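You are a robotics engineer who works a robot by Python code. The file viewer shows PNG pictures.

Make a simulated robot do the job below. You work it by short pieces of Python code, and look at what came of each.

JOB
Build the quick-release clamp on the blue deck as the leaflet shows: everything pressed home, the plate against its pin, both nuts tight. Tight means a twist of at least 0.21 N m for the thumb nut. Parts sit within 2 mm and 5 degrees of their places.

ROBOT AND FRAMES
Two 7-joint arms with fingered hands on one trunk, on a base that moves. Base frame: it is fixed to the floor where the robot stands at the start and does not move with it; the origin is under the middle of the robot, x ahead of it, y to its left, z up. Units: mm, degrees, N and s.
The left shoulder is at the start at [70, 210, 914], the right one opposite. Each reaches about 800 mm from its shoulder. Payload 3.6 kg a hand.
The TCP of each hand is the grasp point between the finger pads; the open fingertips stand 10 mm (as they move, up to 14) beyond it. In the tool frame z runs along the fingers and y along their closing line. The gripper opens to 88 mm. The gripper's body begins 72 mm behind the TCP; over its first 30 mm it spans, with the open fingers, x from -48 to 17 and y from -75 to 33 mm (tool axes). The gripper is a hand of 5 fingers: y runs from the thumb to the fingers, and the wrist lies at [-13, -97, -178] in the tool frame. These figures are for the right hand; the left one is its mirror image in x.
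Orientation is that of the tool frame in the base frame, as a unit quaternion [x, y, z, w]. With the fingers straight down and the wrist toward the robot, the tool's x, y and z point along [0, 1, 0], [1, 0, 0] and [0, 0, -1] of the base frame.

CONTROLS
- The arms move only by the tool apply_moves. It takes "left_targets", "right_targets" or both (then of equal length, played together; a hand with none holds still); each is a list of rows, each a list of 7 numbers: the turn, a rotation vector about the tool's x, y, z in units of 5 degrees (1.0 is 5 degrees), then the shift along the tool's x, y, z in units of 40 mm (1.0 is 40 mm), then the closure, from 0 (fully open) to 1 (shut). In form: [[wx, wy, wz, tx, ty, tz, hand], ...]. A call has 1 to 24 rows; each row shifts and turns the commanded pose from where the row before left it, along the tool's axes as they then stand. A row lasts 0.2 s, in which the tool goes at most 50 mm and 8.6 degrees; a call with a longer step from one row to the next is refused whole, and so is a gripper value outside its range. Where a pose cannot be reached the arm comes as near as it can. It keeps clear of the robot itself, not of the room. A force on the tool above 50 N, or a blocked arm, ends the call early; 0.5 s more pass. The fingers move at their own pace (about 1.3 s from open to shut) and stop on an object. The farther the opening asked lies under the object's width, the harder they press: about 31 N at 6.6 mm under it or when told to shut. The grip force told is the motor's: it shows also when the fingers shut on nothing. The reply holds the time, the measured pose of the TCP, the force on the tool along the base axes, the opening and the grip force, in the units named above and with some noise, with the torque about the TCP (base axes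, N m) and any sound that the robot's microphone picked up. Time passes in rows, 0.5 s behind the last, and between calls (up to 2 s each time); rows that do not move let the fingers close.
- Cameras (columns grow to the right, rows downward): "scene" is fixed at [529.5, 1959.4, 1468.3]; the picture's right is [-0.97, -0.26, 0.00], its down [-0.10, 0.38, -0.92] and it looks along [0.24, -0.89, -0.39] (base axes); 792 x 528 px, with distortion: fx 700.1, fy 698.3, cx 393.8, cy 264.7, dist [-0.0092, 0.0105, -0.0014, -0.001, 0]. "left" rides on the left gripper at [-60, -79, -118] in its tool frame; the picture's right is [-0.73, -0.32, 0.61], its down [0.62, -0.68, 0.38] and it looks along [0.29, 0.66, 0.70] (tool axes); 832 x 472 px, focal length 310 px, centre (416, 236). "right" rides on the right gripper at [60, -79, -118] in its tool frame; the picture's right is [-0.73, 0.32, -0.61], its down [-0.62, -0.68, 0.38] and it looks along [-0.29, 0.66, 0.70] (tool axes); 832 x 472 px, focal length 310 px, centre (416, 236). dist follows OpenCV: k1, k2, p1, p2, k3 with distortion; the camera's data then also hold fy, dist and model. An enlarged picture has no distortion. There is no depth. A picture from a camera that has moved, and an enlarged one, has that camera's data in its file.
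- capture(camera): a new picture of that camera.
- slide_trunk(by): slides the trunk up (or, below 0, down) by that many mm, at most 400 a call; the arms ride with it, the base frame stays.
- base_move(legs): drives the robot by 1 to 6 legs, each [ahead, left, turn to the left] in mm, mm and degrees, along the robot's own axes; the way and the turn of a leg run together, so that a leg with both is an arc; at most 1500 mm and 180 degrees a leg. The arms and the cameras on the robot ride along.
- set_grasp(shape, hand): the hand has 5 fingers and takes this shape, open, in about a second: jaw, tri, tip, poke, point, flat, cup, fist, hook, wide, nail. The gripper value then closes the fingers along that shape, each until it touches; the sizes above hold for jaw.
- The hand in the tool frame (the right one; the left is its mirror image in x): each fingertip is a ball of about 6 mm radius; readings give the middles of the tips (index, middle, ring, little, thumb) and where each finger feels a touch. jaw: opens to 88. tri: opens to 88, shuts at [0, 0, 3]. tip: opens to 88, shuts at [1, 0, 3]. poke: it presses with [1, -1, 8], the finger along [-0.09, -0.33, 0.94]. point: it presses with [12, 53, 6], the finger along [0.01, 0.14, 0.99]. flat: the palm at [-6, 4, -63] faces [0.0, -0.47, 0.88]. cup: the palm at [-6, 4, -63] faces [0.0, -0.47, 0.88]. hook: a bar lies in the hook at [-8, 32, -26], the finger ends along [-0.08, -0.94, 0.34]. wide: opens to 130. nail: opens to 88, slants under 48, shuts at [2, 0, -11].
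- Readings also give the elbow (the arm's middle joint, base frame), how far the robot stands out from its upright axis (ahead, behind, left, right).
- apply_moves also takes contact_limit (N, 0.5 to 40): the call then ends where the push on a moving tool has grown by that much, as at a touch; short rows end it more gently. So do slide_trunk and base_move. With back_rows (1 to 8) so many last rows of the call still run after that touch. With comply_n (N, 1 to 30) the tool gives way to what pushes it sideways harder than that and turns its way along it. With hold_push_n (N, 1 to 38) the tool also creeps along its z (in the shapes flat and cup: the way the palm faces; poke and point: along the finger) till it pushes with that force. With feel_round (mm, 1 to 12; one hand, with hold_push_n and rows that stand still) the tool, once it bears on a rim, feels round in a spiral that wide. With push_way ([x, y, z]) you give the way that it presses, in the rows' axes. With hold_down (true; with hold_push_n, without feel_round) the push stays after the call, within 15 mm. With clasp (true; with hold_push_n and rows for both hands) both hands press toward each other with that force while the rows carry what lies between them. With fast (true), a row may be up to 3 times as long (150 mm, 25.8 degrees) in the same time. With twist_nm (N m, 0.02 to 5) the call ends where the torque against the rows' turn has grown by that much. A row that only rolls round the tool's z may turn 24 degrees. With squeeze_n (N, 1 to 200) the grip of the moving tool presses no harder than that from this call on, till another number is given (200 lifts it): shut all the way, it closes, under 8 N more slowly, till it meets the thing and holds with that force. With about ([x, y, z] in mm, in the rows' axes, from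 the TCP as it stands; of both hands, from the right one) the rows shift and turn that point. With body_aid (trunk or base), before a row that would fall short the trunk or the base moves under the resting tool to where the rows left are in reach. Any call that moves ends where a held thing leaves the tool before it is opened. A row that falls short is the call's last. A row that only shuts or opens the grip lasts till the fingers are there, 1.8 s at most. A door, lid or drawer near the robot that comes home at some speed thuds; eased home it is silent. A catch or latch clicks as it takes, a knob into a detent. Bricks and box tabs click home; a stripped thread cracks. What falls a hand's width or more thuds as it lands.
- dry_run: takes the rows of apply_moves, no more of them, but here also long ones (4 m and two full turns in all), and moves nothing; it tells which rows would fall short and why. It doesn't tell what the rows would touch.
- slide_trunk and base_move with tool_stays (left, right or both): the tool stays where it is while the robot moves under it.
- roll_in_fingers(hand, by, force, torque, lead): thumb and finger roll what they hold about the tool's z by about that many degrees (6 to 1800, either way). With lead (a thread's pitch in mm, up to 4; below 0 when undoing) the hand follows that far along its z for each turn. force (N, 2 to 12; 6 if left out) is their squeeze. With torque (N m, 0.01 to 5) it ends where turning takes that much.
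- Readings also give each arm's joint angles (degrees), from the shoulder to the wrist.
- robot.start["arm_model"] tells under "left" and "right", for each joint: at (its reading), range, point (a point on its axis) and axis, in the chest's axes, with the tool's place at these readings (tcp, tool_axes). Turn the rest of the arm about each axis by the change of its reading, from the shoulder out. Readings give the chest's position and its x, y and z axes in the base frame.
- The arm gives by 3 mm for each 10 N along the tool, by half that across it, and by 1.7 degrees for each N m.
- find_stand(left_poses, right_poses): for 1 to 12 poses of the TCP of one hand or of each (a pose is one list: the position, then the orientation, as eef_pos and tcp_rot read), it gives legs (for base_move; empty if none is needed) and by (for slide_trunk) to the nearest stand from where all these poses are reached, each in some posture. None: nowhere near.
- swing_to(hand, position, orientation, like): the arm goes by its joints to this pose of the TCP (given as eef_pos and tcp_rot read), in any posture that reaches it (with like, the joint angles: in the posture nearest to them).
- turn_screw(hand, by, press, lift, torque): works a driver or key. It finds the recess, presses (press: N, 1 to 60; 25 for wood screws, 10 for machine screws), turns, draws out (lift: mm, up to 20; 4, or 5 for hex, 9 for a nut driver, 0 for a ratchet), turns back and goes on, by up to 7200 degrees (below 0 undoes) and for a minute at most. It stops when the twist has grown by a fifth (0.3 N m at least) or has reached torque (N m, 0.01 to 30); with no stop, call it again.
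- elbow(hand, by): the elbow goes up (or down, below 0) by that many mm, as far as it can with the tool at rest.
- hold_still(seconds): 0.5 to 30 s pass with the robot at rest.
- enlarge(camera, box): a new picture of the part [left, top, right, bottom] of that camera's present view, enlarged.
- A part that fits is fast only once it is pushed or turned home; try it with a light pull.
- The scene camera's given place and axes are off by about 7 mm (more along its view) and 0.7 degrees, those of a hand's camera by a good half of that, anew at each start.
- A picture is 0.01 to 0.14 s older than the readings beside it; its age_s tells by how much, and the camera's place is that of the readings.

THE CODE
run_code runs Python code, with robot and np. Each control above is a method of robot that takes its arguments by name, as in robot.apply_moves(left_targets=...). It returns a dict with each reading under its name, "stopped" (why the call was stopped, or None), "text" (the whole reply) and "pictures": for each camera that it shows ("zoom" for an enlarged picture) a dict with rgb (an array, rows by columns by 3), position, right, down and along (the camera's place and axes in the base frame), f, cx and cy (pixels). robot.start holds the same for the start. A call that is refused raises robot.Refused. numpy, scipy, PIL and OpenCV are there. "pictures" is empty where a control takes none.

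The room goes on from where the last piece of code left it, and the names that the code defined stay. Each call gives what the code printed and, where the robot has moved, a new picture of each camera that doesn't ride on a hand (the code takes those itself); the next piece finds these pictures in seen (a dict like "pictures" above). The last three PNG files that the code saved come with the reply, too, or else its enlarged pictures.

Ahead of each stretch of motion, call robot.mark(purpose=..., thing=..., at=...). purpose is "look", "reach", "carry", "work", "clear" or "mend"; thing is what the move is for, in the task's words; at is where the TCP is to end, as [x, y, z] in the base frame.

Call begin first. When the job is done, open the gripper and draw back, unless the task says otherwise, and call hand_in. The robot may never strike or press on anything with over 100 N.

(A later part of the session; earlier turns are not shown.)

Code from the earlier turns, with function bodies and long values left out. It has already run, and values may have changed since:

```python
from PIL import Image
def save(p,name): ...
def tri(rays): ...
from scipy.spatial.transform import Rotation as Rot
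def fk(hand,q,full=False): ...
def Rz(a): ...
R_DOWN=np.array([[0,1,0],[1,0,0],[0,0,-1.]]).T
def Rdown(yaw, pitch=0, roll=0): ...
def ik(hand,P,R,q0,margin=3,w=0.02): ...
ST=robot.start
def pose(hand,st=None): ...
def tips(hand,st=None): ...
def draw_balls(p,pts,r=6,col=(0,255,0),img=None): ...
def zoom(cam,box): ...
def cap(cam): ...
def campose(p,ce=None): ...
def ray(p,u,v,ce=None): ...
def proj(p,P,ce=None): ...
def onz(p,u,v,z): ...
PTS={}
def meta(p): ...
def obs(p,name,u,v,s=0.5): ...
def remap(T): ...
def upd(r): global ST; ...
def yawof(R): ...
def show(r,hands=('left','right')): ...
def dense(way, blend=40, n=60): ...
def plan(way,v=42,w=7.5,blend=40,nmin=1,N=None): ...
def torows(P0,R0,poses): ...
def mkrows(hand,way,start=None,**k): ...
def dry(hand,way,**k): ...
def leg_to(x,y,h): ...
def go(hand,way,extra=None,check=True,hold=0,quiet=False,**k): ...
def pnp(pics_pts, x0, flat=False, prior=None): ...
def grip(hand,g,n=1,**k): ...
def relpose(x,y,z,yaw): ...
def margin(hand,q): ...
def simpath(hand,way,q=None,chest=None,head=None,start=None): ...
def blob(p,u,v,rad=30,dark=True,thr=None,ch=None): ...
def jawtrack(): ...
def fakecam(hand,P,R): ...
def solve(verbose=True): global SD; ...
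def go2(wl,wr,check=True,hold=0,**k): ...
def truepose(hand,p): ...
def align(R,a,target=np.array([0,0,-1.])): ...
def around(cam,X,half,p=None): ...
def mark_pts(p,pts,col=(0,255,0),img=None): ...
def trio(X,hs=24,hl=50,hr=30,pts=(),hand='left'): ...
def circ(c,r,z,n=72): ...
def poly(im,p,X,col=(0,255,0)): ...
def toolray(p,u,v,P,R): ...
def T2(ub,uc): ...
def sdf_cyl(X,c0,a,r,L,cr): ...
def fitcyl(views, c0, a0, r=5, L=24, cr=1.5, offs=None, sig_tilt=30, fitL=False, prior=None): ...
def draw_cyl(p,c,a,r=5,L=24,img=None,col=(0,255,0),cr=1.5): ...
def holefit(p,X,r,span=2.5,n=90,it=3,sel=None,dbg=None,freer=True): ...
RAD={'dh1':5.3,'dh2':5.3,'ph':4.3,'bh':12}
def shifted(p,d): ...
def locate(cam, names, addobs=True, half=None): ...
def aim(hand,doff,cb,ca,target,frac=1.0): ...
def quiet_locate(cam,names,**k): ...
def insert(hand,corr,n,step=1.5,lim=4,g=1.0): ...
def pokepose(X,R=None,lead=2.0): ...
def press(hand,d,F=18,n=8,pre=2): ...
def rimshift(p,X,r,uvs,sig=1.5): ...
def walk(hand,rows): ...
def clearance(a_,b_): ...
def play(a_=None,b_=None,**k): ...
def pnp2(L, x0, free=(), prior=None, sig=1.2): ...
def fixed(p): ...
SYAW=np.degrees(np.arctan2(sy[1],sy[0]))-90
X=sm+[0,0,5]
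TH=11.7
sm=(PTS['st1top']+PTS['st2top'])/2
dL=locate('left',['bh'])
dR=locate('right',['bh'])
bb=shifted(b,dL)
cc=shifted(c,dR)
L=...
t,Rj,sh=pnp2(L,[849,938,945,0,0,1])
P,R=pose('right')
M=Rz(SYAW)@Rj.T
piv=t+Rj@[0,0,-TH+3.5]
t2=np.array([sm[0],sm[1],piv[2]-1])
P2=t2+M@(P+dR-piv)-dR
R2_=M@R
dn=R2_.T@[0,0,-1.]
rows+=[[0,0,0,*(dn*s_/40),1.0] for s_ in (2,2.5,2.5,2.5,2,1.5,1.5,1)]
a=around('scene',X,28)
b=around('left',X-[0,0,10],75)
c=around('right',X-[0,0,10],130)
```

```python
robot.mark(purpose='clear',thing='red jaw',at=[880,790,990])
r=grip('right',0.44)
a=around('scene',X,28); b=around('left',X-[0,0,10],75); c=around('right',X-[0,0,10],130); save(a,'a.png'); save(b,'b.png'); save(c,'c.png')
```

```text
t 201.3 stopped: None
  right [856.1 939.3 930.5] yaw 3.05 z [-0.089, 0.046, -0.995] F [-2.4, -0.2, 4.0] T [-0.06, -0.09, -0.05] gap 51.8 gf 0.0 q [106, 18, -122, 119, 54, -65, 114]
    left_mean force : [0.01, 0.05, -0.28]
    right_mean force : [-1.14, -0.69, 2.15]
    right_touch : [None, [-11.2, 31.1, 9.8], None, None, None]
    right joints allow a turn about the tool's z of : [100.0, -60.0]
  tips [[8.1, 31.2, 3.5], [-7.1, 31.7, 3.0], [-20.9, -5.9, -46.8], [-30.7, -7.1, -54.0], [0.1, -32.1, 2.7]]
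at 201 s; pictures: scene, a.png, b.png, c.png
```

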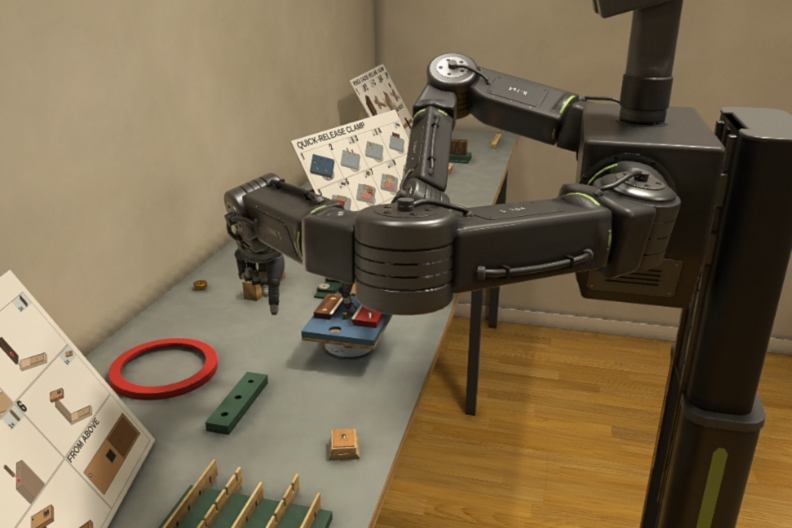

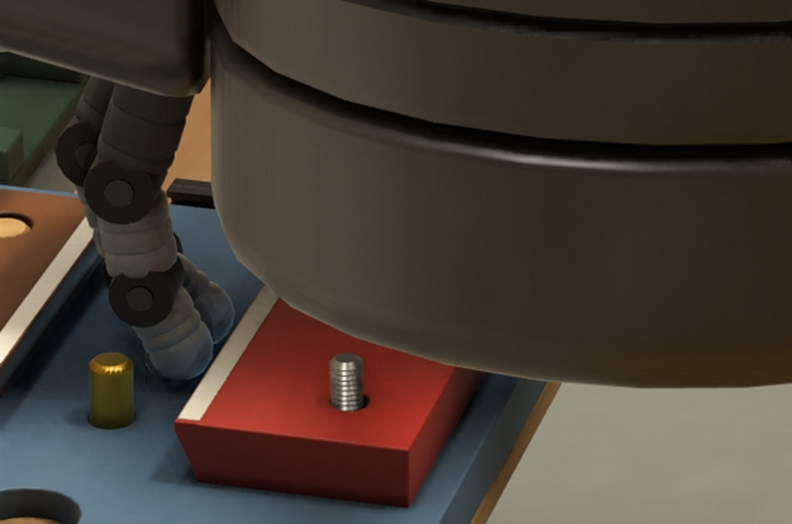

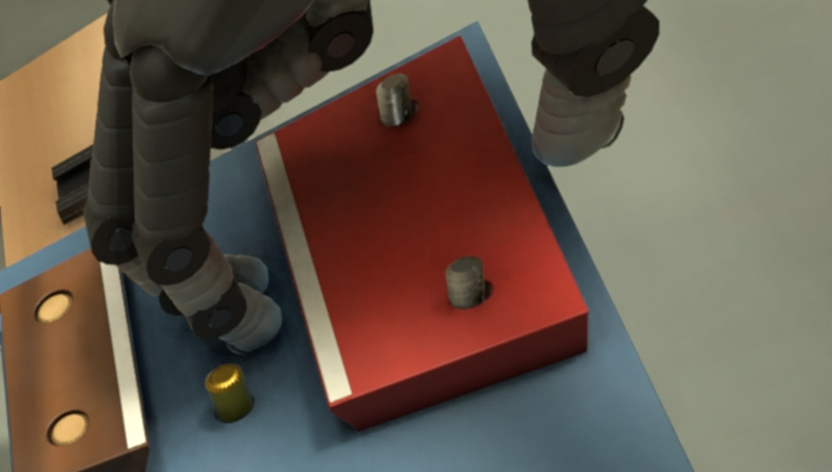

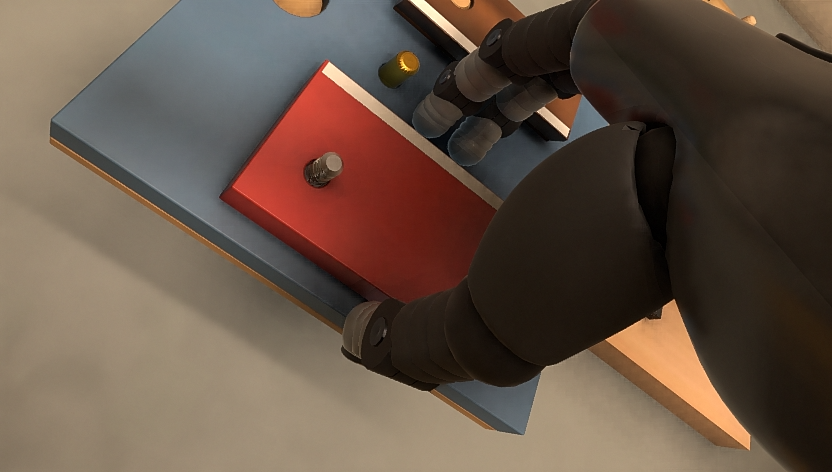

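```python
Pl,Rl=pose('left'); Pr,Rr=pose('right')
PLC=np.array([809.8,1213.4,851.5]); RPl=Rdown(20.3); GP=PLC+[0,0,17+3]
simpath('left',[((880,1170,970),Rdown(-15)),(GP+[0,0,35],RPl),(GP,RPl),((850,1100,980),Rdown(10)),((894,870,960),Rdown(1.4)),((894,868,939),Rdown(1.4)),((894,939,939),Rdown(1.4))])
wl=[((850,1200,965),Rdown(0),0.45),(GP+[0,0,32],RPl,0.47)]
wr=[(Pr+[2,0,42],Rdown(3)),((945,690,985),Rdown(50),0.6)]
robot.mark(purpose='reach',thing='plate',at=GP.round(1).tolist())
r=go2(wl,wr,v=30,w=7,blend=30,hold=1); print(r['left_fingertips'])
a=around('scene',PLC+[0,0,25],36); b=around('left',PLC+[0,0,25],95); c=around('right',np.array([880,930,925]),50)
Image.fromarray(draw_balls(a,tips('left')[[0,1,4]])).save('a.png');Image.fromarray(draw_balls(b,tips('left')[[0,1,4]])).save('b.png'); save(c,'c.png')
```

```text
[ 880 1170  970] yaw -15 [88, 70, -98, 125, 56, -55, 50] err 0.0 0.0 min margin 19
[ 809.8 1213.4  906.5] yaw 20 [76, 74, -102, 138, 30, -76, 95] err 0.0 0.0 min margin 5
[ 809.8 1213.4  871.5] yaw 20 [71, 72, -105, 134, 24, -73, 98] err 0.0 0.0 min margin 8
[ 850 1100  980] yaw 10 [104, 50, -114, 134, 49, -78, 101] err 0.0 0.0 min margin 3
[894 870 960] yaw 1 [97, 6, -108, 102, 55, -78, 104] err 0.0 0.0 min margin 3
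[894 868 939] yaw 1 [95, 5, -109, 101, 53, -77, 105] err 0.0 0.0 min margin 4
[894 939 939] yaw 1 [96, 18, -112, 111, 50, -75, 105] err 0.0 0.0 min margin 6
t 205.4 stopped: None
  left [ 809.9 1212.6  903.5] yaw 20.36 z [-0.003, -0.005, -1.0] F [-0.8, 0.1, 0.4] T [0.06, -0.02, -0.01] gap 47.7 gf 0.1 q [87, 73, -115, 138, 29, -74, 99]
  right [946.9 688.4 980.7] yaw 50.01 z [-0.002, 0.007, -1.0] F [1.0, 0.4, -0.7] T [0.0, 0.0, 0.01] gap 36.5 gf 0.0 q [107, 64, -119, 101, 108, -40, -21]
    left joints allow a turn about the tool's z of : [240.0, -70.0]
    right joints allow a turn about the tool's z of : [140.0, -60.0]
[[-6.6, 29.6, 2.9], [7.6, 30.2, 2.2], [21.1, -6.6, -47.3], [30.4, -6.9, -52.1], [0.2, -30.5, 2.6]]
at 205 s; pictures: scene, a.png, b.png, c.png
```

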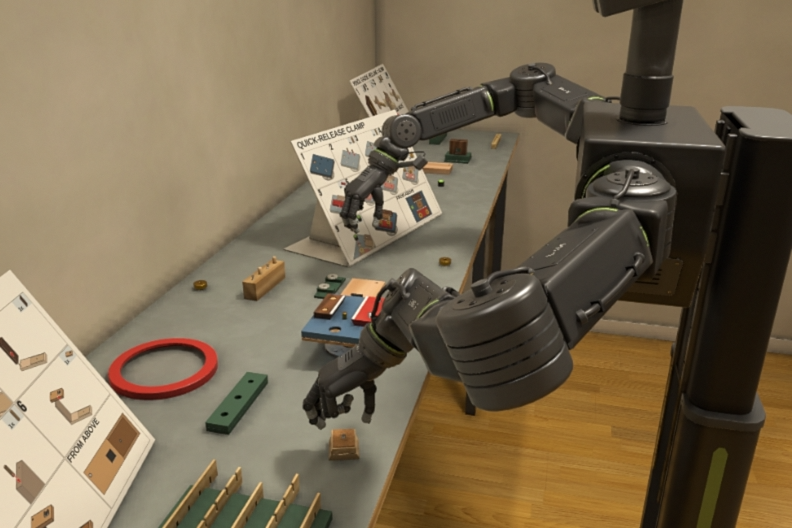

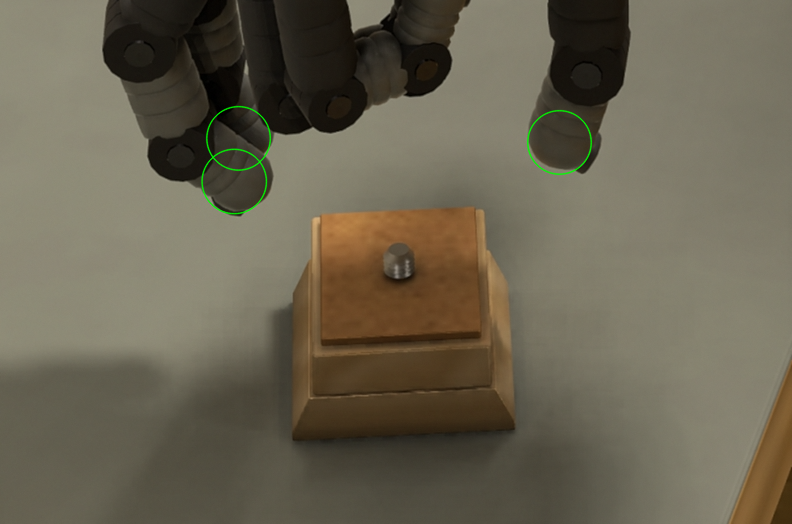

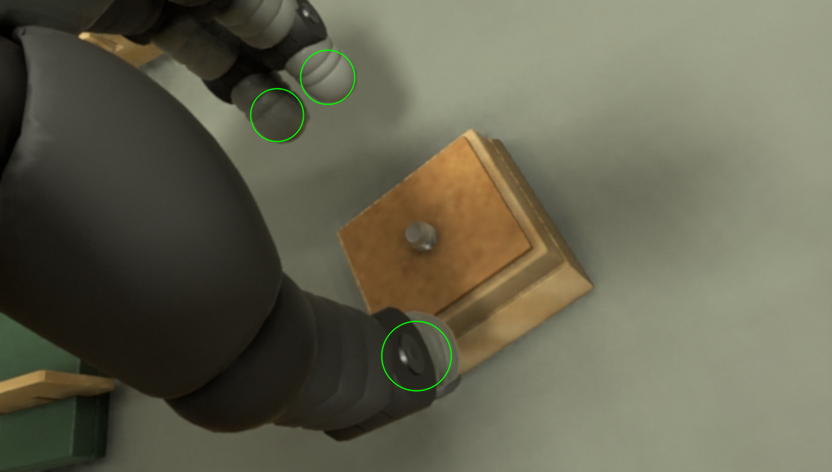

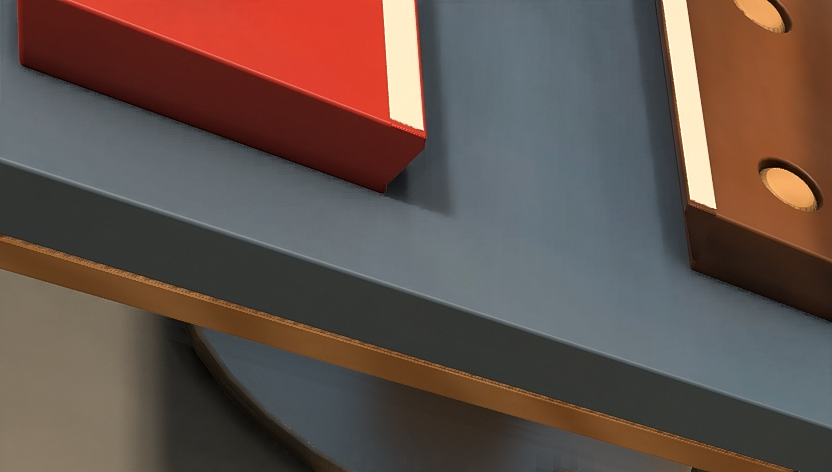

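```python
for n,ua,ub in [('ck+-',(322,215),(466,137)),('ck--',(475,207),(531,247)),('ck++',(321,340),(339,234)),('screw',(399,250),(416,234))]:
    obs(a,n,*ua,.25); obs(b,n,*ub,.25)
solve(['ck+-','ck--','ck++','screw'])
b1=onz(a,293,440,851.6);b2=onz(a,516,429,851.6); print(b1,b2,np.linalg.norm(b1-b2)); b3=onz(fixed(b),594,287,851.6); print(b3,np.linalg.norm(b3-b2))
ex=(b1-b2)/np.linalg.norm(b1-b2); ey=np.array([-ex[1],ex[0],0]); print(np.degrees(np.arctan2(ex[1],ex[0])),np.degrees(np.arctan2(*(b2-b3)[1::-1]))-90)
def onplane(p,u,v,X,n):
    o,d=ray(p,u,v); return o+d*((X-o)@n)/(d@n)
for n,u,v in [('dtL',310,397),('dtR',496,388),('woodL',313,351),('woodR',490,342)]:
    X=onplane(a,u,v,(b1+b2)/2,ey)-(b1+b2)/2; print(n,round(X@ex,1),round(X[2],1))
# channel
dR=np.zeros(3)
for n,u,v,z_ in [('jaw bottom front',385,193,918.7),('jaw top front',426,138,930.5),('fence bottom front',692,268,918.7),('fence top front',685,203,930.7),('dowel2',790,188,930.4)]: print(n,onz(c,u,v,z_))
```

```text
scene [-0.45, -0.65, -0.47, -1.69, -8.37, 6.5] sd [0.05, 0.05, 0.07, 1.36, 1.32, 1.67]
left [-0.4, 0.44, 0.13, -1.29, 3.1, 8.29] sd [0.1, 0.1, 0.08, 0.46, 0.45, 0.68]
right [-0.25, 0.08, 0.15, 1.31, -5.24, 2.06] sd [0.1, 0.09, 0.08, 0.43, 0.48, 0.62]
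ck++ [ 816.9 1235.7  873. ] sd [0.6 0.9 0.9] res [0.1, 0.1]
ck+- [ 829.9 1200.   873. ] sd [0.6 0.9 0.9] res [0.0, 0.0]
ck-- [ 802.4 1190.   873.3] sd [0.6 0.9 0.9] res [0.2, 0.2]
screw [ 809.7 1212.5  878. ] sd [0.6 0.9 0.9] res [0.0, 0.0]
fixed res [0.3, 0.4, 0.3, 0.6, 0.7, 0.4, 0.6, 1.3, 0.2, 0.4, 0.7, 1.1, 0.2, 0.9, 0.5]
nuis [('r', [0.6, 0.3, 0.7]), ('r', [-0.2, 0.2, 0.3]), ('r', [0.1, 0.6, 0.1]), ('r', [-1.1, 0.3, -0.3]), ('r', [0.1, -0.2, 0.1]), ('r', [0.5, -0.7, -0.9]), ('r', [0.5, -0.8, -0.8]), ('r', [-0.3, 0.1, 0.4]), ('r', [-0.0, 0.2, -0.3]), ('r', [0.1, 0.0, 1.0]), ('r', [-0.6, 0.5, -0.1]), ('r', [0.8, 0.3, 0.3])]
[ 822.  1239.2  851.6] [ 782.8 1224.9  851.6] 41.72130496964441
[ 798.  1186.5  851.6] 41.27541098092154
20.165828249349637 21.576190754192325
dtL 17.4 9.7
dtR -17.3 9.7
woodL 16.5 20.2
woodR -16.4 20.4
jaw bottom front [876.  893.4 918.7]
jaw top front [879.5 892.8 930.5]
fence bottom front [919.2 902.4 918.7]
fence top front [914.8 901.2 930.7]
dowel2 [932.9 916.  930.4]
at 205 s; pictures: none, as the robot has not moved
```

```python
Pt,Rt=truepose('left',b); print(Pt-pose('left')[0])
PLC=(PTS['ck++']+PTS['ck--'])/2; zt=PLC[2]-21.6; print(PLC,zt)
RPl=Rdown(20.2); GP=np.array([PLC[0],PLC[1],zt+17.6+2.8])
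r=go('left',[(GP+[0,0,12],RPl,0.5),(GP,RPl,0.53)],v=11,blend=5,start=(Pt,Rt),check=False)
r=grip('left',1.0,squeeze_n=6)
aA=around('scene',PLC,30)
t_=r.get('left_touch'); 
Image.fromarray(draw_balls(aA,tips('left')[[0,1,4]])).save('a.png'); b=around('left',PLC,80); save(b,'b.png')
```

```text
[-0.2 -0.1  0.1]
[ 809.6 1212.9  873.2] 851.5625654084005
t 206.8 stopped: None
  left [ 810.  1212.6  872.1] yaw 20.52 z [0.005, 0.004, -1.0] F [0.7, 0.3, 0.6] T [-0.01, -0.01, 0.0] gap 41.8 gf 0.0 q [84, 70, -119, 135, 24, -72, 103]
    left joints allow a turn about the tool's z of : [50.0, -10.0]
t 208.3 stopped: None
  left [ 809.9 1212.7  871.9] yaw 20.36 z [0.002, 0.003, -1.0] F [-0.5, 0.0, 0.3] T [0.01, 0.03, -0.01] gap 29.3 gf 6.5 q [84, 70, -119, 135, 24, -72, 103]
    left_mean force : [-0.08, -0.04, 0.28]
    left_touch : [[-6.9, 16.2, 2.3], [6.6, 16.1, 2.2], None, None, [-0.2, -16.6, 2.2]]
    right_mean force : [0.13, 0.13, -0.15]
    left joints allow a turn about the tool's z of : [50.0, -10.0]
  tips [[-6.7, 20.7, 2.8], [6.1, 19.5, 3.4], [21.2, -6.1, -50.8], [29.7, -7.1, -55.7], [-0.5, -22.4, 1.7]]
at 208 s; pictures: scene, a.png, b.png
```

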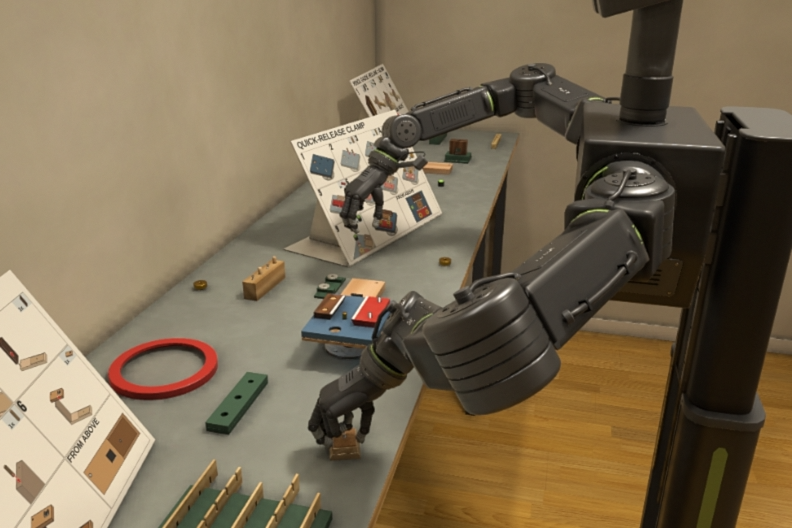

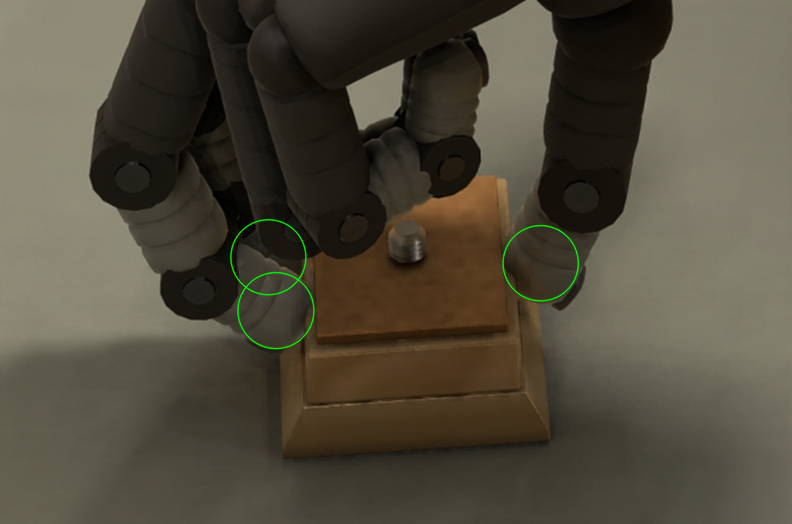

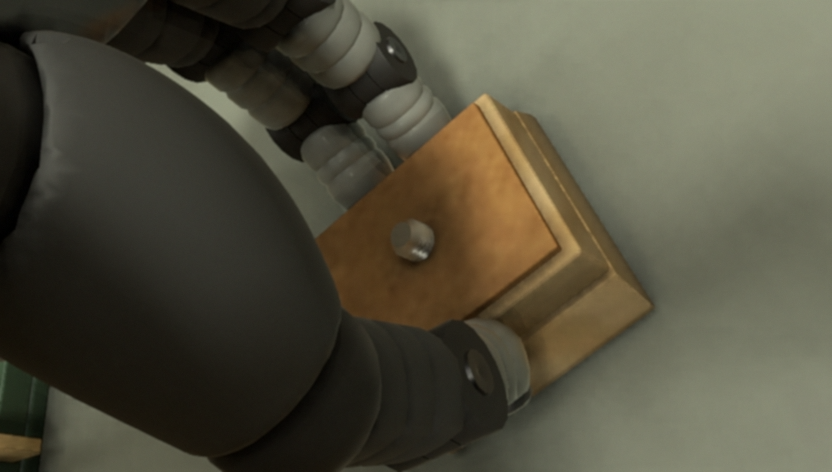

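```python
import inspect
pl=cap('left'); save(pl,'a.png'); pr=cap('right'); save(pr,'b.png'); ps=cap('scene'); save(ps,'c.png')
show(ST)
```

```text
t 208.3 stopped: None
  left [ 809.9 1212.7  871.9] yaw 20.36 z [0.002, 0.003, -1.0] F [-0.5, 0.0, 0.3] T [0.01, 0.03, -0.01] gap 29.3 gf 6.5 q [84, 70, -119, 135, 24, -72, 103]
  right [946.9 688.5 980.5] yaw 50.01 z [-0.002, 0.007, -1.0] F [-0.8, 0.7, 0.3] T [0.01, -0.01, 0.03] gap 36.5 gf 0.0 q [107, 64, -119, 101, 108, -40, -21]
    arm_model : {'left': {'at': [162.38, 57.7, -128.22, 97.06, 107.18, -80.91, 31.81], 'range': [[-66.0, 170.0], [-23.0, 147.0], [-147.0, 147.0], [2.0, 144.0], [-164.0, 164.0], [-81.0, 81.0], [-172.0, 172.0]], 'point': [[68.0, 141.8, 0.4], [68.0, 209.7, 0.4], [82.8, 287.5, 47.4], [140.3, 456.7, 169.9], [218.9, 431.1, 221.8], [370.2, 328.0, 297.2], [403.5, 328.0, 253.4]], 'axis': [[0.0, -1.0, -0.0006], [-0.9537, -0.0002, 0.3006], [-0.1606, -0.845, -0.5101], [0.5921, 0.331, -0.7347], [-0.7639, 0.5207, -0.3811], [-0.4199, -0.8496, -0.3192], [-0.6045, -0.0005, 0.7966]], 'slides': [False, False, False, False, False, False, False], 'tcp': [467.7, 315.5, 119.7], 'tool_axes': [[0.0, 1.0, 0.0007], [1.0, 0.0, 0.0033], [0.0033, 0.0007, -1.0]]}, 'right': {'at': [157.23, 24.05, -131.02, 63.13, 127.2, -80.8, 25.91], 'range': [[-66.0, 170.0], [-23.0, 147.0], [-147.0, 147.0], [2.0, 144.0], [-164.0, 164.0], [-81.0, 81.0], [-172.0, 172.0]], 'point': [[68.0, -142.9, 0.2], [68.0, -210.9, 0.2], [100.4, -248.4, 77.7], [196.9, -316.0, 259.6], [271.5, -295.5, 319.1], [430.9, -210.4, 400.1], [464.1, -210.3, 356.3]], 'axis': [[0.0, -1.0, -0.0006], [0.9229, 0.0002, -0.385], [0.3516, -0.408, 0.8426], [-0.5934, 0.599, 0.5376], [0.8048, 0.4302, 0.409], [0.3479, -0.9001, 0.2622], [0.6034, 0.0009, -0.7974]], 'slides': [False,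 False, False, False, False, False, False], 'tcp': [528.1, -197.5, 222.5], 'tool_axes': [[0.0007, 1.0, 0.0016], [1.0, -0.0007, 0.002], [0.002, 0.0016, -1.0]]}}
    right joints allow a turn about the tool's z of : [140.0, -60.0]
    left_mean force : [-0.08, -0.04, 0.28]
    right_mean force : [0.13, 0.13, -0.15]
    right_touch : [None, [-11.2, 31.1, 9.8], None, None, None]
    stopped in row 4 (right hand) : the held thing left the tool; the commanded pose is now the measured one
    stopped in row 5 (right hand) : the force on the tool changed by as much as was asked; the commanded pose now lies on the row's line, as far along as the tool got
    left joints allow a turn about the tool's z of : [50.0, -10.0]
    left_touch : [[-6.9, 16.2, 2.3], [6.6, 16.1, 2.2], None, None, [-0.2, -16.6, 2.2]]
    stopped in row 9 (left hand) : the force on the tool changed by as much as was asked; the commanded pose now lies on the row's line, as far along as the tool got
    stopped in row 6 (right hand) : the force on the tool changed by as much as was asked; the commanded pose now lies on the row's line, as far along as the tool got
    heard : snap
    stopped in row 8 (left hand) : the force on the tool changed by as much as was asked; the commanded pose now lies on the row's line, as far along as the tool got
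    stopped in row 9 (right hand) : the force on the tool changed by as much as was asked; the commanded pose now lies on the row's line, as far along as the tool got
    stopped in row 10 (right hand) : the force on the tool changed by as much as was asked; the commanded pose now lies on the row's line, as far along as the tool got
at 208 s; pictures: a.png, b.png, c.png
```

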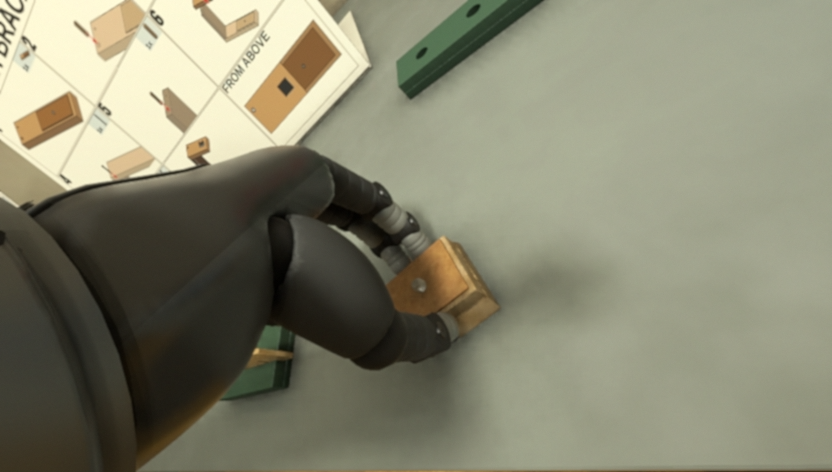

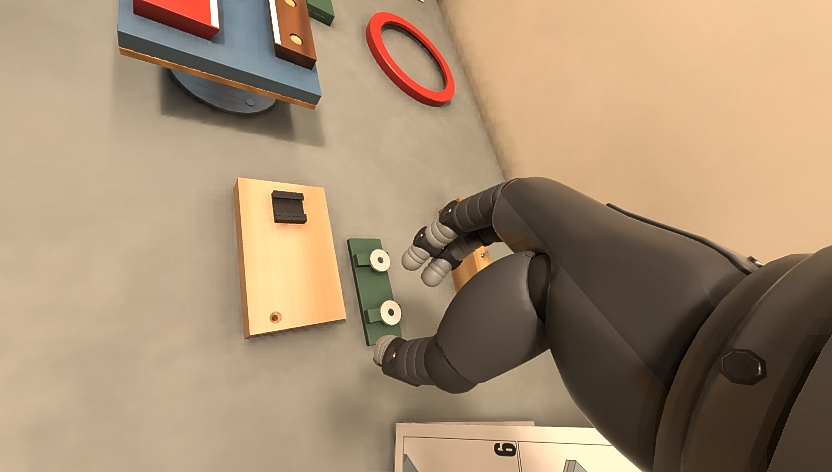

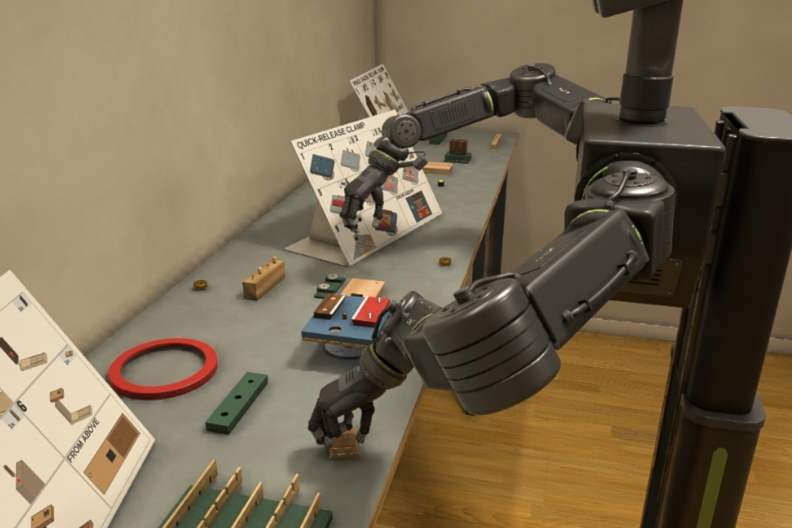

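```python
z=zoom('scene',[290,105,470,265]); save(z,'a.png')
z=around('left',pose('left')[0]+[0,0,-8],70); save(z,'b.png')
z=around('scene',pose('left')[0]+[0,0,-8],30); save(z,'c.png')
```

```text
at 208 s; pictures: a.png, b.png, c.png
```

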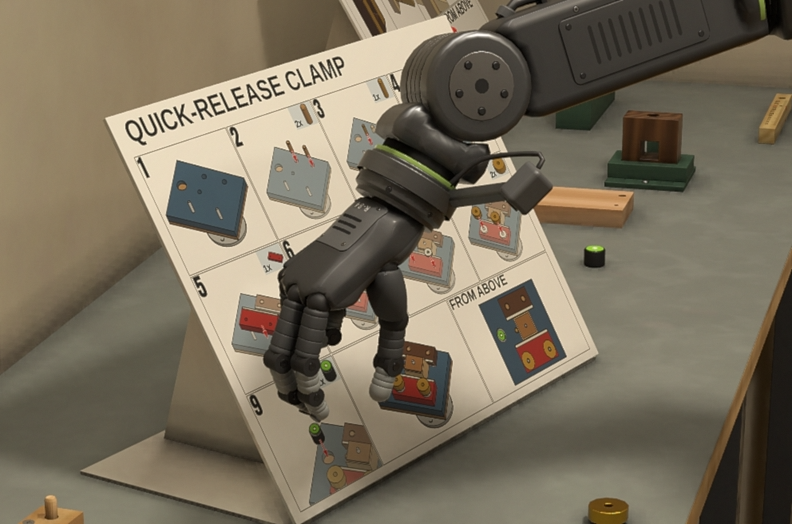

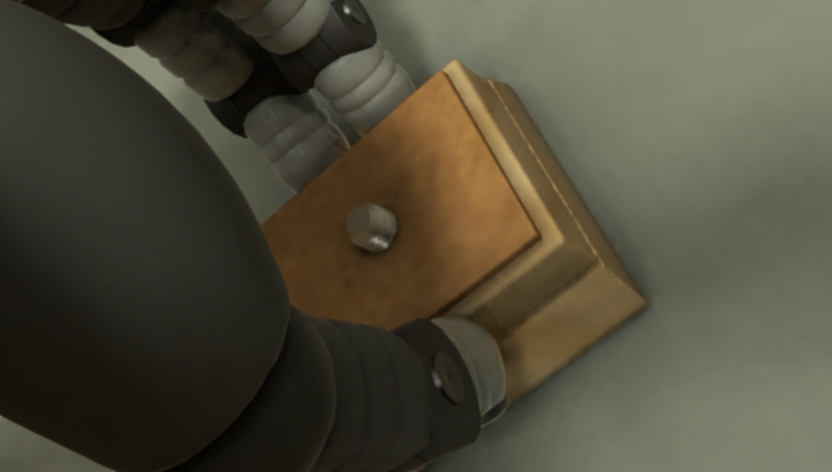

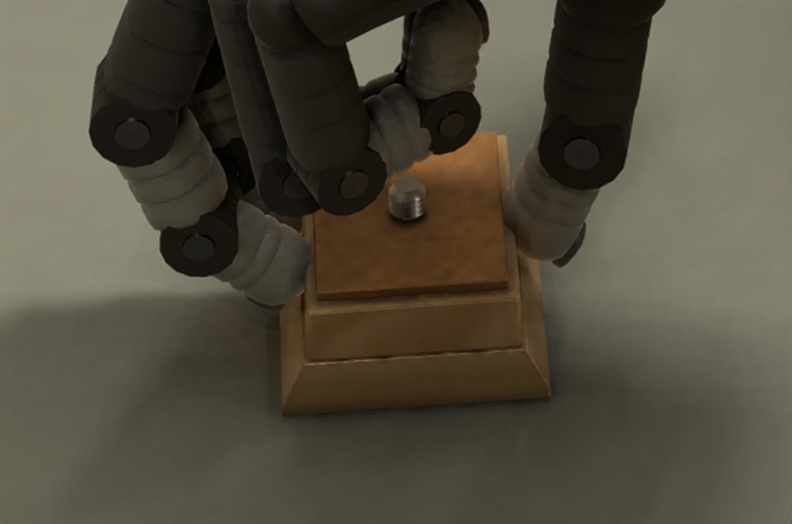

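```python
P,R=pose('left')
robot.mark(purpose='carry',thing='the plate',at=[896.7,868,939.5])
r=go('left',[(P+[0,0,22],R)],v=8,quiet=False)
print(r['left_fingertips'])
z=around('left',pose('left')[0]+[0,0,-8],70); save(z,'b.png')
z=around('scene',pose('left')[0]+[0,0,-8],30); save(z,'c.png')
```

```text
t 209.9 stopped: None
  left [ 809.  1213.   893.7] yaw 20.52 z [0.005, 0.004, -1.0] F [-0.1, 0.1, -1.2] T [-0.01, 0.03, 0.03] gap 29.6 gf 6.0 q [87, 72, -117, 137, 27, -74, 100]
    left_touch : [[-7.4, 17.1, 3.0], [7.7, 15.6, 3.5], None, None, [0.1, -18.1, 1.1]]
    left joints allow a turn about the tool's z of : [60.0, -10.0]
[[-7.2, 19.5, 3.4], [6.1, 19.5, 3.4], [21.4, -3.8, -55.3], [31.4, -4.1, -59.1], [-0.5, -22.4, 1.7]]
at 210 s; pictures: scene, b.png, c.png
```

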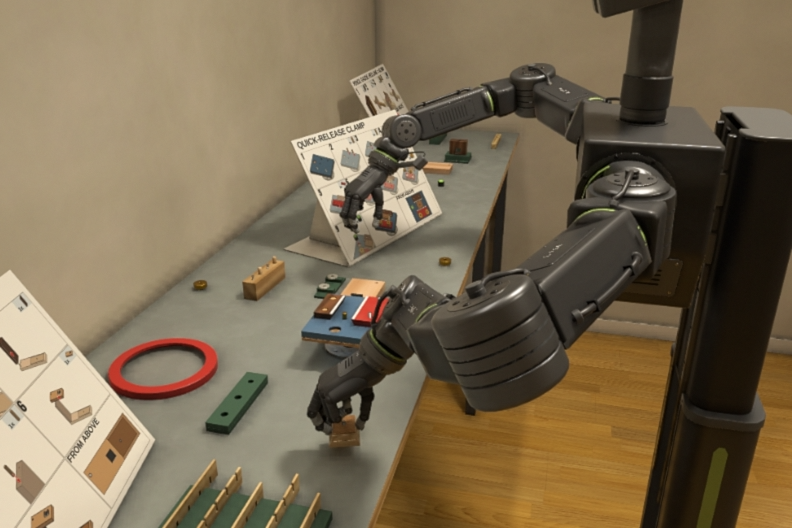

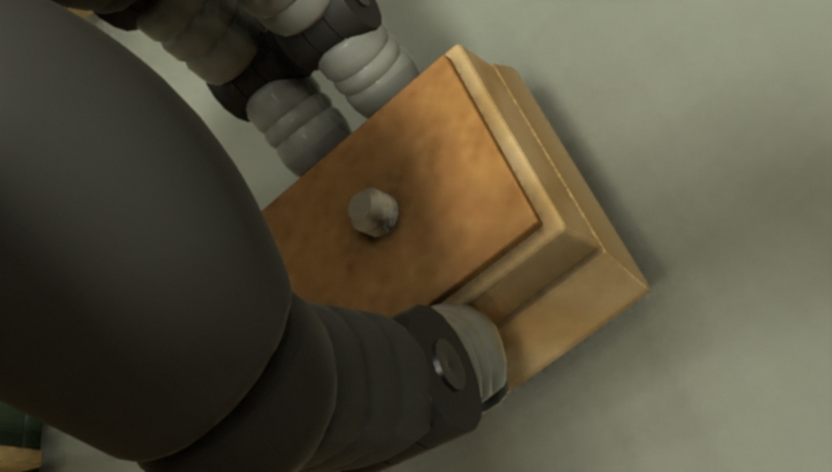

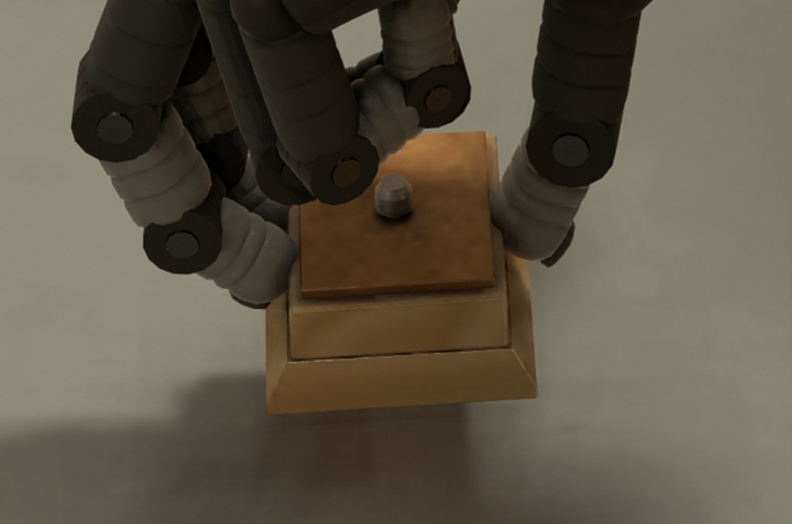

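```python
P,R=pose('left')
Re=Rdown(1.4)
way=[(np.array([822,1190,945.]),Rdown(18)),(np.array([880,1070,970.]),Rdown(10)),(np.array([896,900,968.]),Re),(np.array([896.7,866,952.]),Re)]
simpath('left',way)
print(dry('left',way,v=34,blend=30)['text'])
print(len(mkrows('left',way,v=34,blend=30)))
```

```text
[ 822. 1190.  945.] yaw 18 [94, 70, -112, 139, 39, -77, 95] err 0.0 0.0 min margin 4
[ 880. 1070.  970.] yaw 10 [99, 43, -111, 126, 49, -78, 100] err 0.0 0.0 min margin 3
[896. 900. 968.] yaw 1 [97, 12, -107, 107, 55, -78, 102] err 0.0 0.0 min margin 3
[896.7 866.  952. ] yaw 1 [95, 6, -107, 101, 54, -78, 103] err 0.0 0.0 min margin 3
every row is in reach
left fingertips at the last pose, as now bent (base frame): [[915.0, 859.0, 949.0], [915.0, 873.0, 949.0], [891.0, 887.0, 1007.0], [891.0, 897.0, 1011.0], [873.0, 865.0, 950.0]]
13
at 210 s; pictures: scene
```

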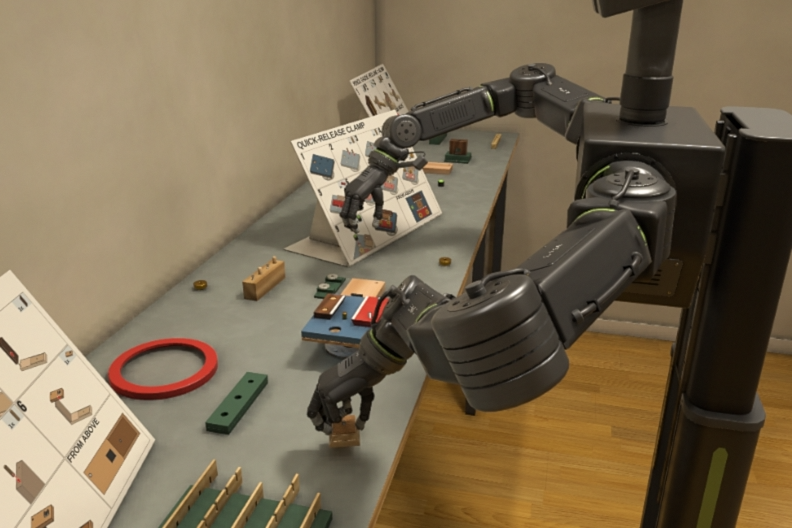

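```python
way=[(np.array([822,1190,945.]),Rdown(18)),(np.array([880,1070,970.]),Rdown(10)),(np.array([897,872,968.]),Re),(np.array([897.3,863,946.]),Re)]
r=go('left',way,v=34,blend=25)
print(r['left_fingertips'])
X=pose('left')[0]+[0,15,-12]
pl=cap('left'); pr=cap('right')
zl=around('left',X,90,pl); save(zl,'a.png'); zr=around('right',X,50,pr); save(zr,'b.png'); save(pl,'c.png')
```

```text
t 213.9 stopped: None
  left [896.5 862.9 946.2] yaw 0.97 z [-0.006, -0.0, -1.0] F [0.4, -0.6, -0.1] T [0.0, -0.01, -0.02] gap 29.6 gf 6.0 q [104, 2, -117, 101, 60, -69, 110]
    left_touch : [[-7.2, 15.1, 2.6], [7.4, 15.9, 2.9], None, None, [0.5, -16.8, 2.2]]
    left joints allow a turn about the tool's z of : [60.0, -50.0]
[[-7.2, 19.5, 3.4], [6.1, 19.5, 3.4], [21.4, -3.8, -55.3], [31.4, -4.1, -59.1], [-0.5, -22.4, 1.7]]
at 214 s; pictures: scene, a.png, b.png, c.png
```

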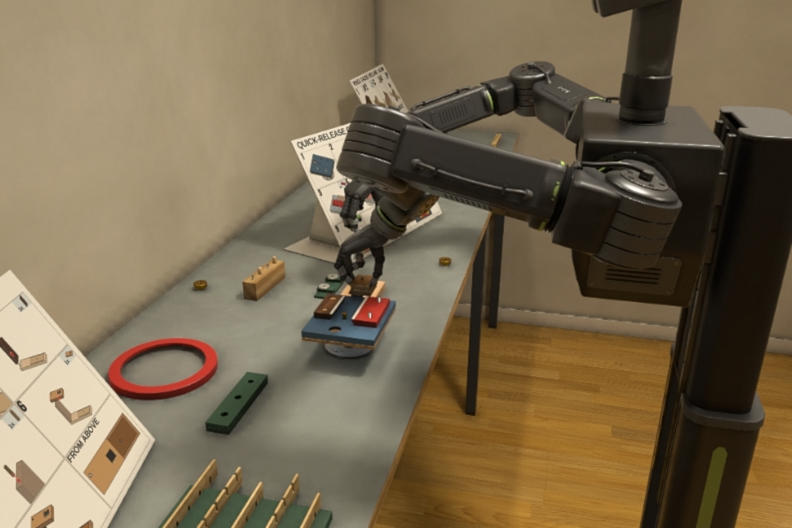

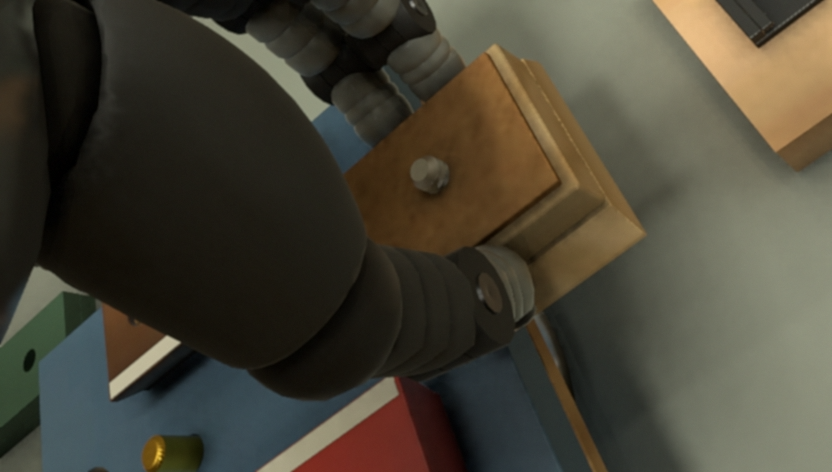

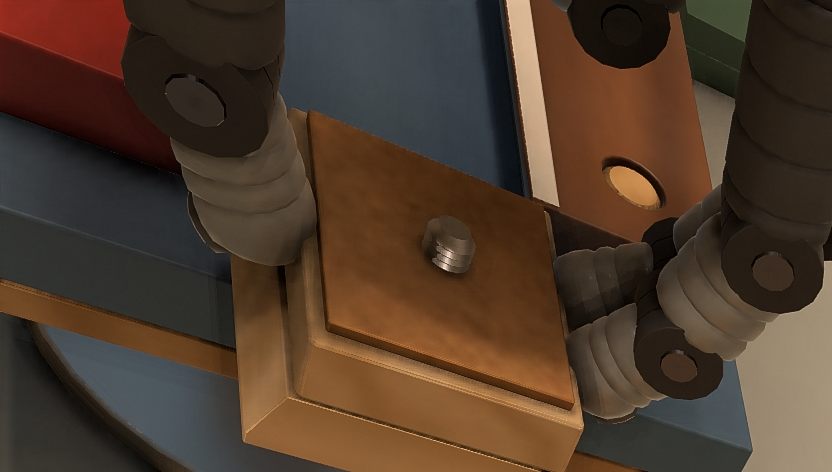

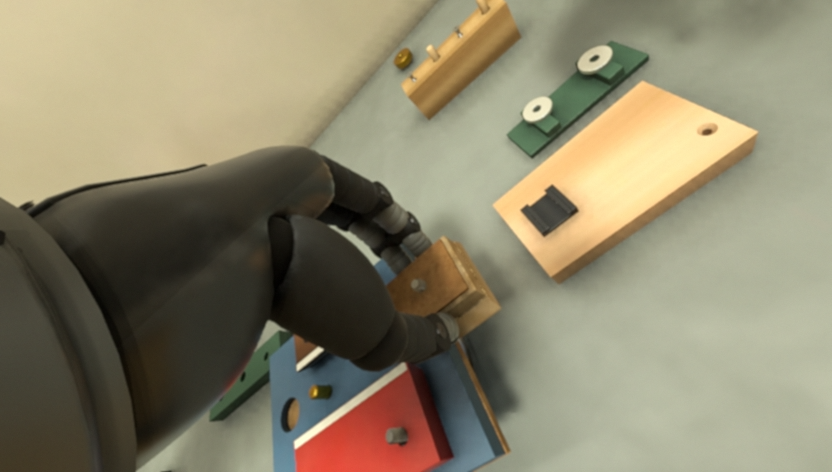

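```python
print(PLC, {k:np.round(v,2).tolist() for k,v in PTS.items()}, RAD)
Xp=pose('left')[0]+[0,0,-10]
zs=around('scene',Xp+[0,30,-5],26); save(zs,'a.png')
zr=around('right',Xp+[0,-2,-3],56,pr); save(zr,'b.png')
zl=around('left',Xp,60,pl); save(zl,'c.png')
dl=locate('left',['bh'],addobs=False)
```

```text
[ 809.6 1212.9  873.2] {'jawh1': [835.34, -203.92, 862.69], 'jawh2': [845.06, -263.06, 862.73], 'level': [942.69, -44.86, 867.35], 'lf_br': [885.41, 211.5, 854.45], 'lf_hole1': [1109.46, 538.58, 1063.64], 'lf_level': [941.25, 312.69, 899.65], 'lf_tl': [1149.32, 568.96, 1115.39], 'woodhole': [953.24, -224.28, 868.5], 'woodhole2': [951.95, -188.3, 868.52], 'jc1': [847.65, -187.11, 862.04], 'jc2': [861.96, -275.37, 862.47], 'jc3': [819.6, -282.35, 862.57], 'jc4': [805.33, -194.37, 862.75], 'woodc1': [1164.0, -233.5, 868.99], 'woodc2': [1161.31, -164.13, 868.93], 'Jc1': [838.83, -247.35, 862.42], 'Jc2': [855.45, -334.49, 862.93], 'Jc3': [813.5, -342.89, 862.96], 'Jc4': [796.87, -255.03, 863.06], 'Jh1': [827.17, -264.4, 862.77], 'Jh2': [838.27, -323.15, 862.82], 'bh': [897.07, 1002.89, 918.89], 'dFL': [951.6, 878.96, 918.51], 'dFR': [828.78, 875.7, 918.91], 'dNL': [948.02, 1023.95, 918.75], 'dh1': [930.14, 961.87, 918.7], 'dh2': [931.15, 917.95, 918.75], 'dw1': [997.34, 1200.61, 882.86], 'dw2': [998.59, 1155.88, 883.32], 'fh1': [996.08, 983.98, 862.99], 'fh2': [999.85, 940.26, 863.12], 'hFL': [1018.23, 1087.0, 866.73], 'hFR': [982.47, 1086.32, 866.99], 'hNL': [1014.09, 1225.94, 866.29], 'hNR': [978.6, 1225.1, 866.37], 'ph': [894.13, 964.22, 918.75], 'pin': [999.65, 1111.27, 883.13], 'st2top': [849.58, 907.86, 939.5], 'pintop': [893.65, 964.19, 930.7], 'st1top': [848.1, 967.53, 939.54], 'd1top': [930.34, 961.87, 930.69], 'd2top': [931.0, 918.0, 930.45], 'dNR': [824.94, 1020.82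, 918.75], 'ck++': [816.87, 1235.7, 872.98], 'ck+-': [829.87, 1200.05, 872.96], 'ck--': [802.35, 1190.02, 873.34], 'screw': [809.68, 1212.48, 877.99]} {'dh1': 5.25, 'dh2': 5.25, 'ph': 4.27, 'bh': 10.15, 'fh1': 5.3, 'fh2': 5.3}
   bh [0.31, -1.23] r 10.09 q 1.00
  offset [-0.56, 0.56, 0.48] cost 0.2
at 214 s; pictures: a.png, b.png, c.png
```

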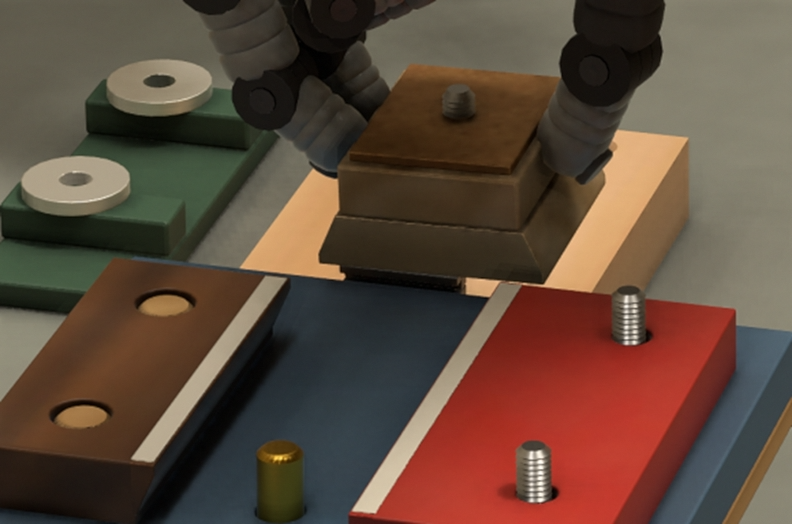

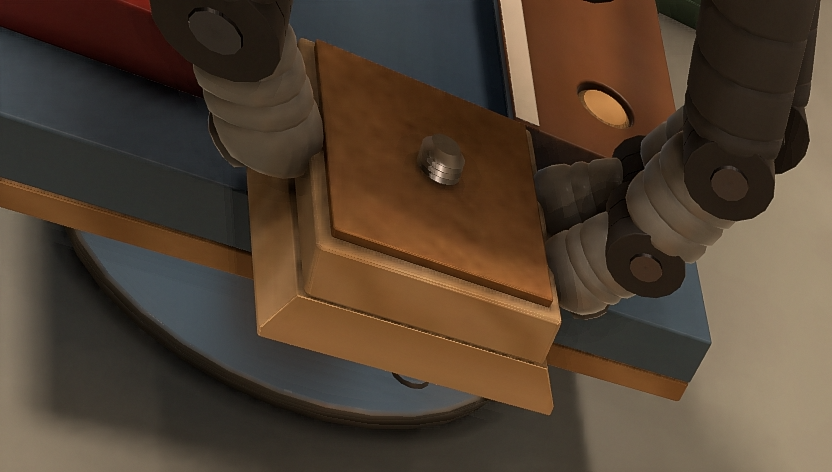

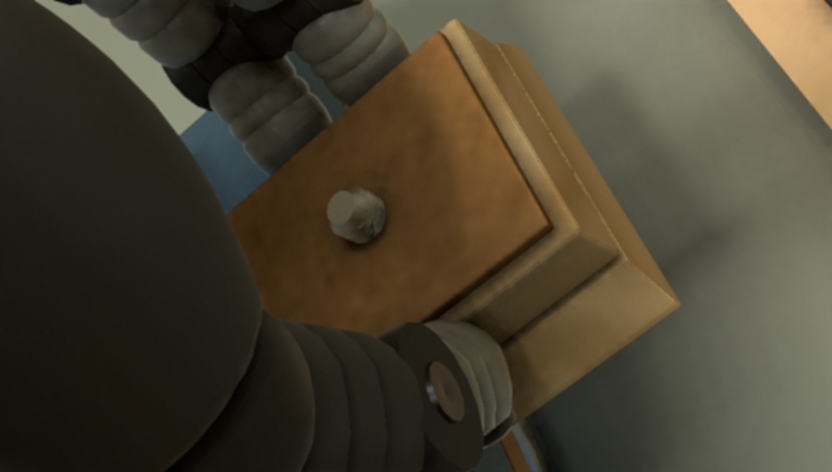

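```python
CK=lambda a,b:(a*14.7,b*18.95,21.6); FO=lambda a,b:(a*21,b*20.5,0); SC=(0,0,26.5)
for n in ['d2top','dFL']: print(n,proj(zr,PTS[n]))
for n in ['d2top','d1top','st1top','st2top','pintop']: print(n,proj(zs,PTS[n]))
L=[(zs,CK(1,1),350,158),(zs,CK(-1,1),511,168),(zs,CK(1,-1),408,65),(zs,FO(1,1),319,262),(zs,FO(-1,1),541,281),(zs,SC,459,91),
   (zr,CK(-1,1),316,41),(zr,CK(1,1),525,122),(zr,CK(-1,-1),332,231),(zr,CK(1,-1),552,301),(zr,FO(-1,-1),259,335),(zr,FO(1,-1),551,415),(zr,SC,443,148),
   (zl,CK(1,-1),440,33),(zl,CK(-1,-1),551,227),(zl,FO(-1,-1),679,304),(zl,SC,341,207)]
t_,R_,sh=pnp2(L,[896,863,926,0,0,1.4],free=('right','left'))
def drawplate(p,t,R,d=(0,0,0),img=None):
    im=p['rgb'].copy() if img is None else img; q=shifted(p,np.array(d))
    for F in (CK,FO): poly(im,q,np.array([F(1,1),F(1,-1),F(-1,-1),F(-1,1),F(1,1)])@R.T+t)
    return im
im=drawplate(zs,t_,R_); im=mark_pts(zs,[PTS[n] for n in ['d2top','d1top','st1top','st2top','pintop']],img=im); Image.fromarray(im).save('a.png')
im=drawplate(zr,t_,R_,sh[0]); im=mark_pts(shifted(zr,sh[0]),[PTS[n] for n in ['d2top','dFL']],img=im); Image.fromarray(im).save('b.png')
Image.fromarray(drawplate(zl,t_,R_,sh[1])).save('c.png')
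# channel edges from the scene picture
for nm,uv,z_ in (('fence near',(154,462),930.7),('fence far',(291,279),930.7),('jaw near',(350,512),930.4),('jaw far',(498,282),930.4)): print(nm,onz(zs,*uv,z_))
```

```text
d2top [595.8  91.5]
dFL [701.7 330.3]
d2top [166.4 304. ]
d1top [ 80.1 413.7]
st1top [534.5 443.6]
st2top [630.1 289.3]
pintop [281.1 447.2]
t [895.29, 861.05, 924.4] yaw,pitch,roll [1.91, 0.67, -0.73] sd [0.36, 1.0, 0.48, 0.33, 0.27, 0.24] shift [-1.2, 0.2, 0.3, -0.3, -1.8, -0.0] res [0.9, 0.3, 0.4, 0.2, 0.9, 0.1, 0.1, 0.4, 0.3, 0.0, 0.3, 0.2, 0.3, 0.2, 0.5, 0.4, 0.3]
fence near [912.2 975.1 930.7]
fence far [913.2 903.2 930.7]
jaw near [875.3 982.4 930.4]
jaw far [878.1 893.7 930.4]
at 214 s; pictures: a.png, b.png, c.png
```

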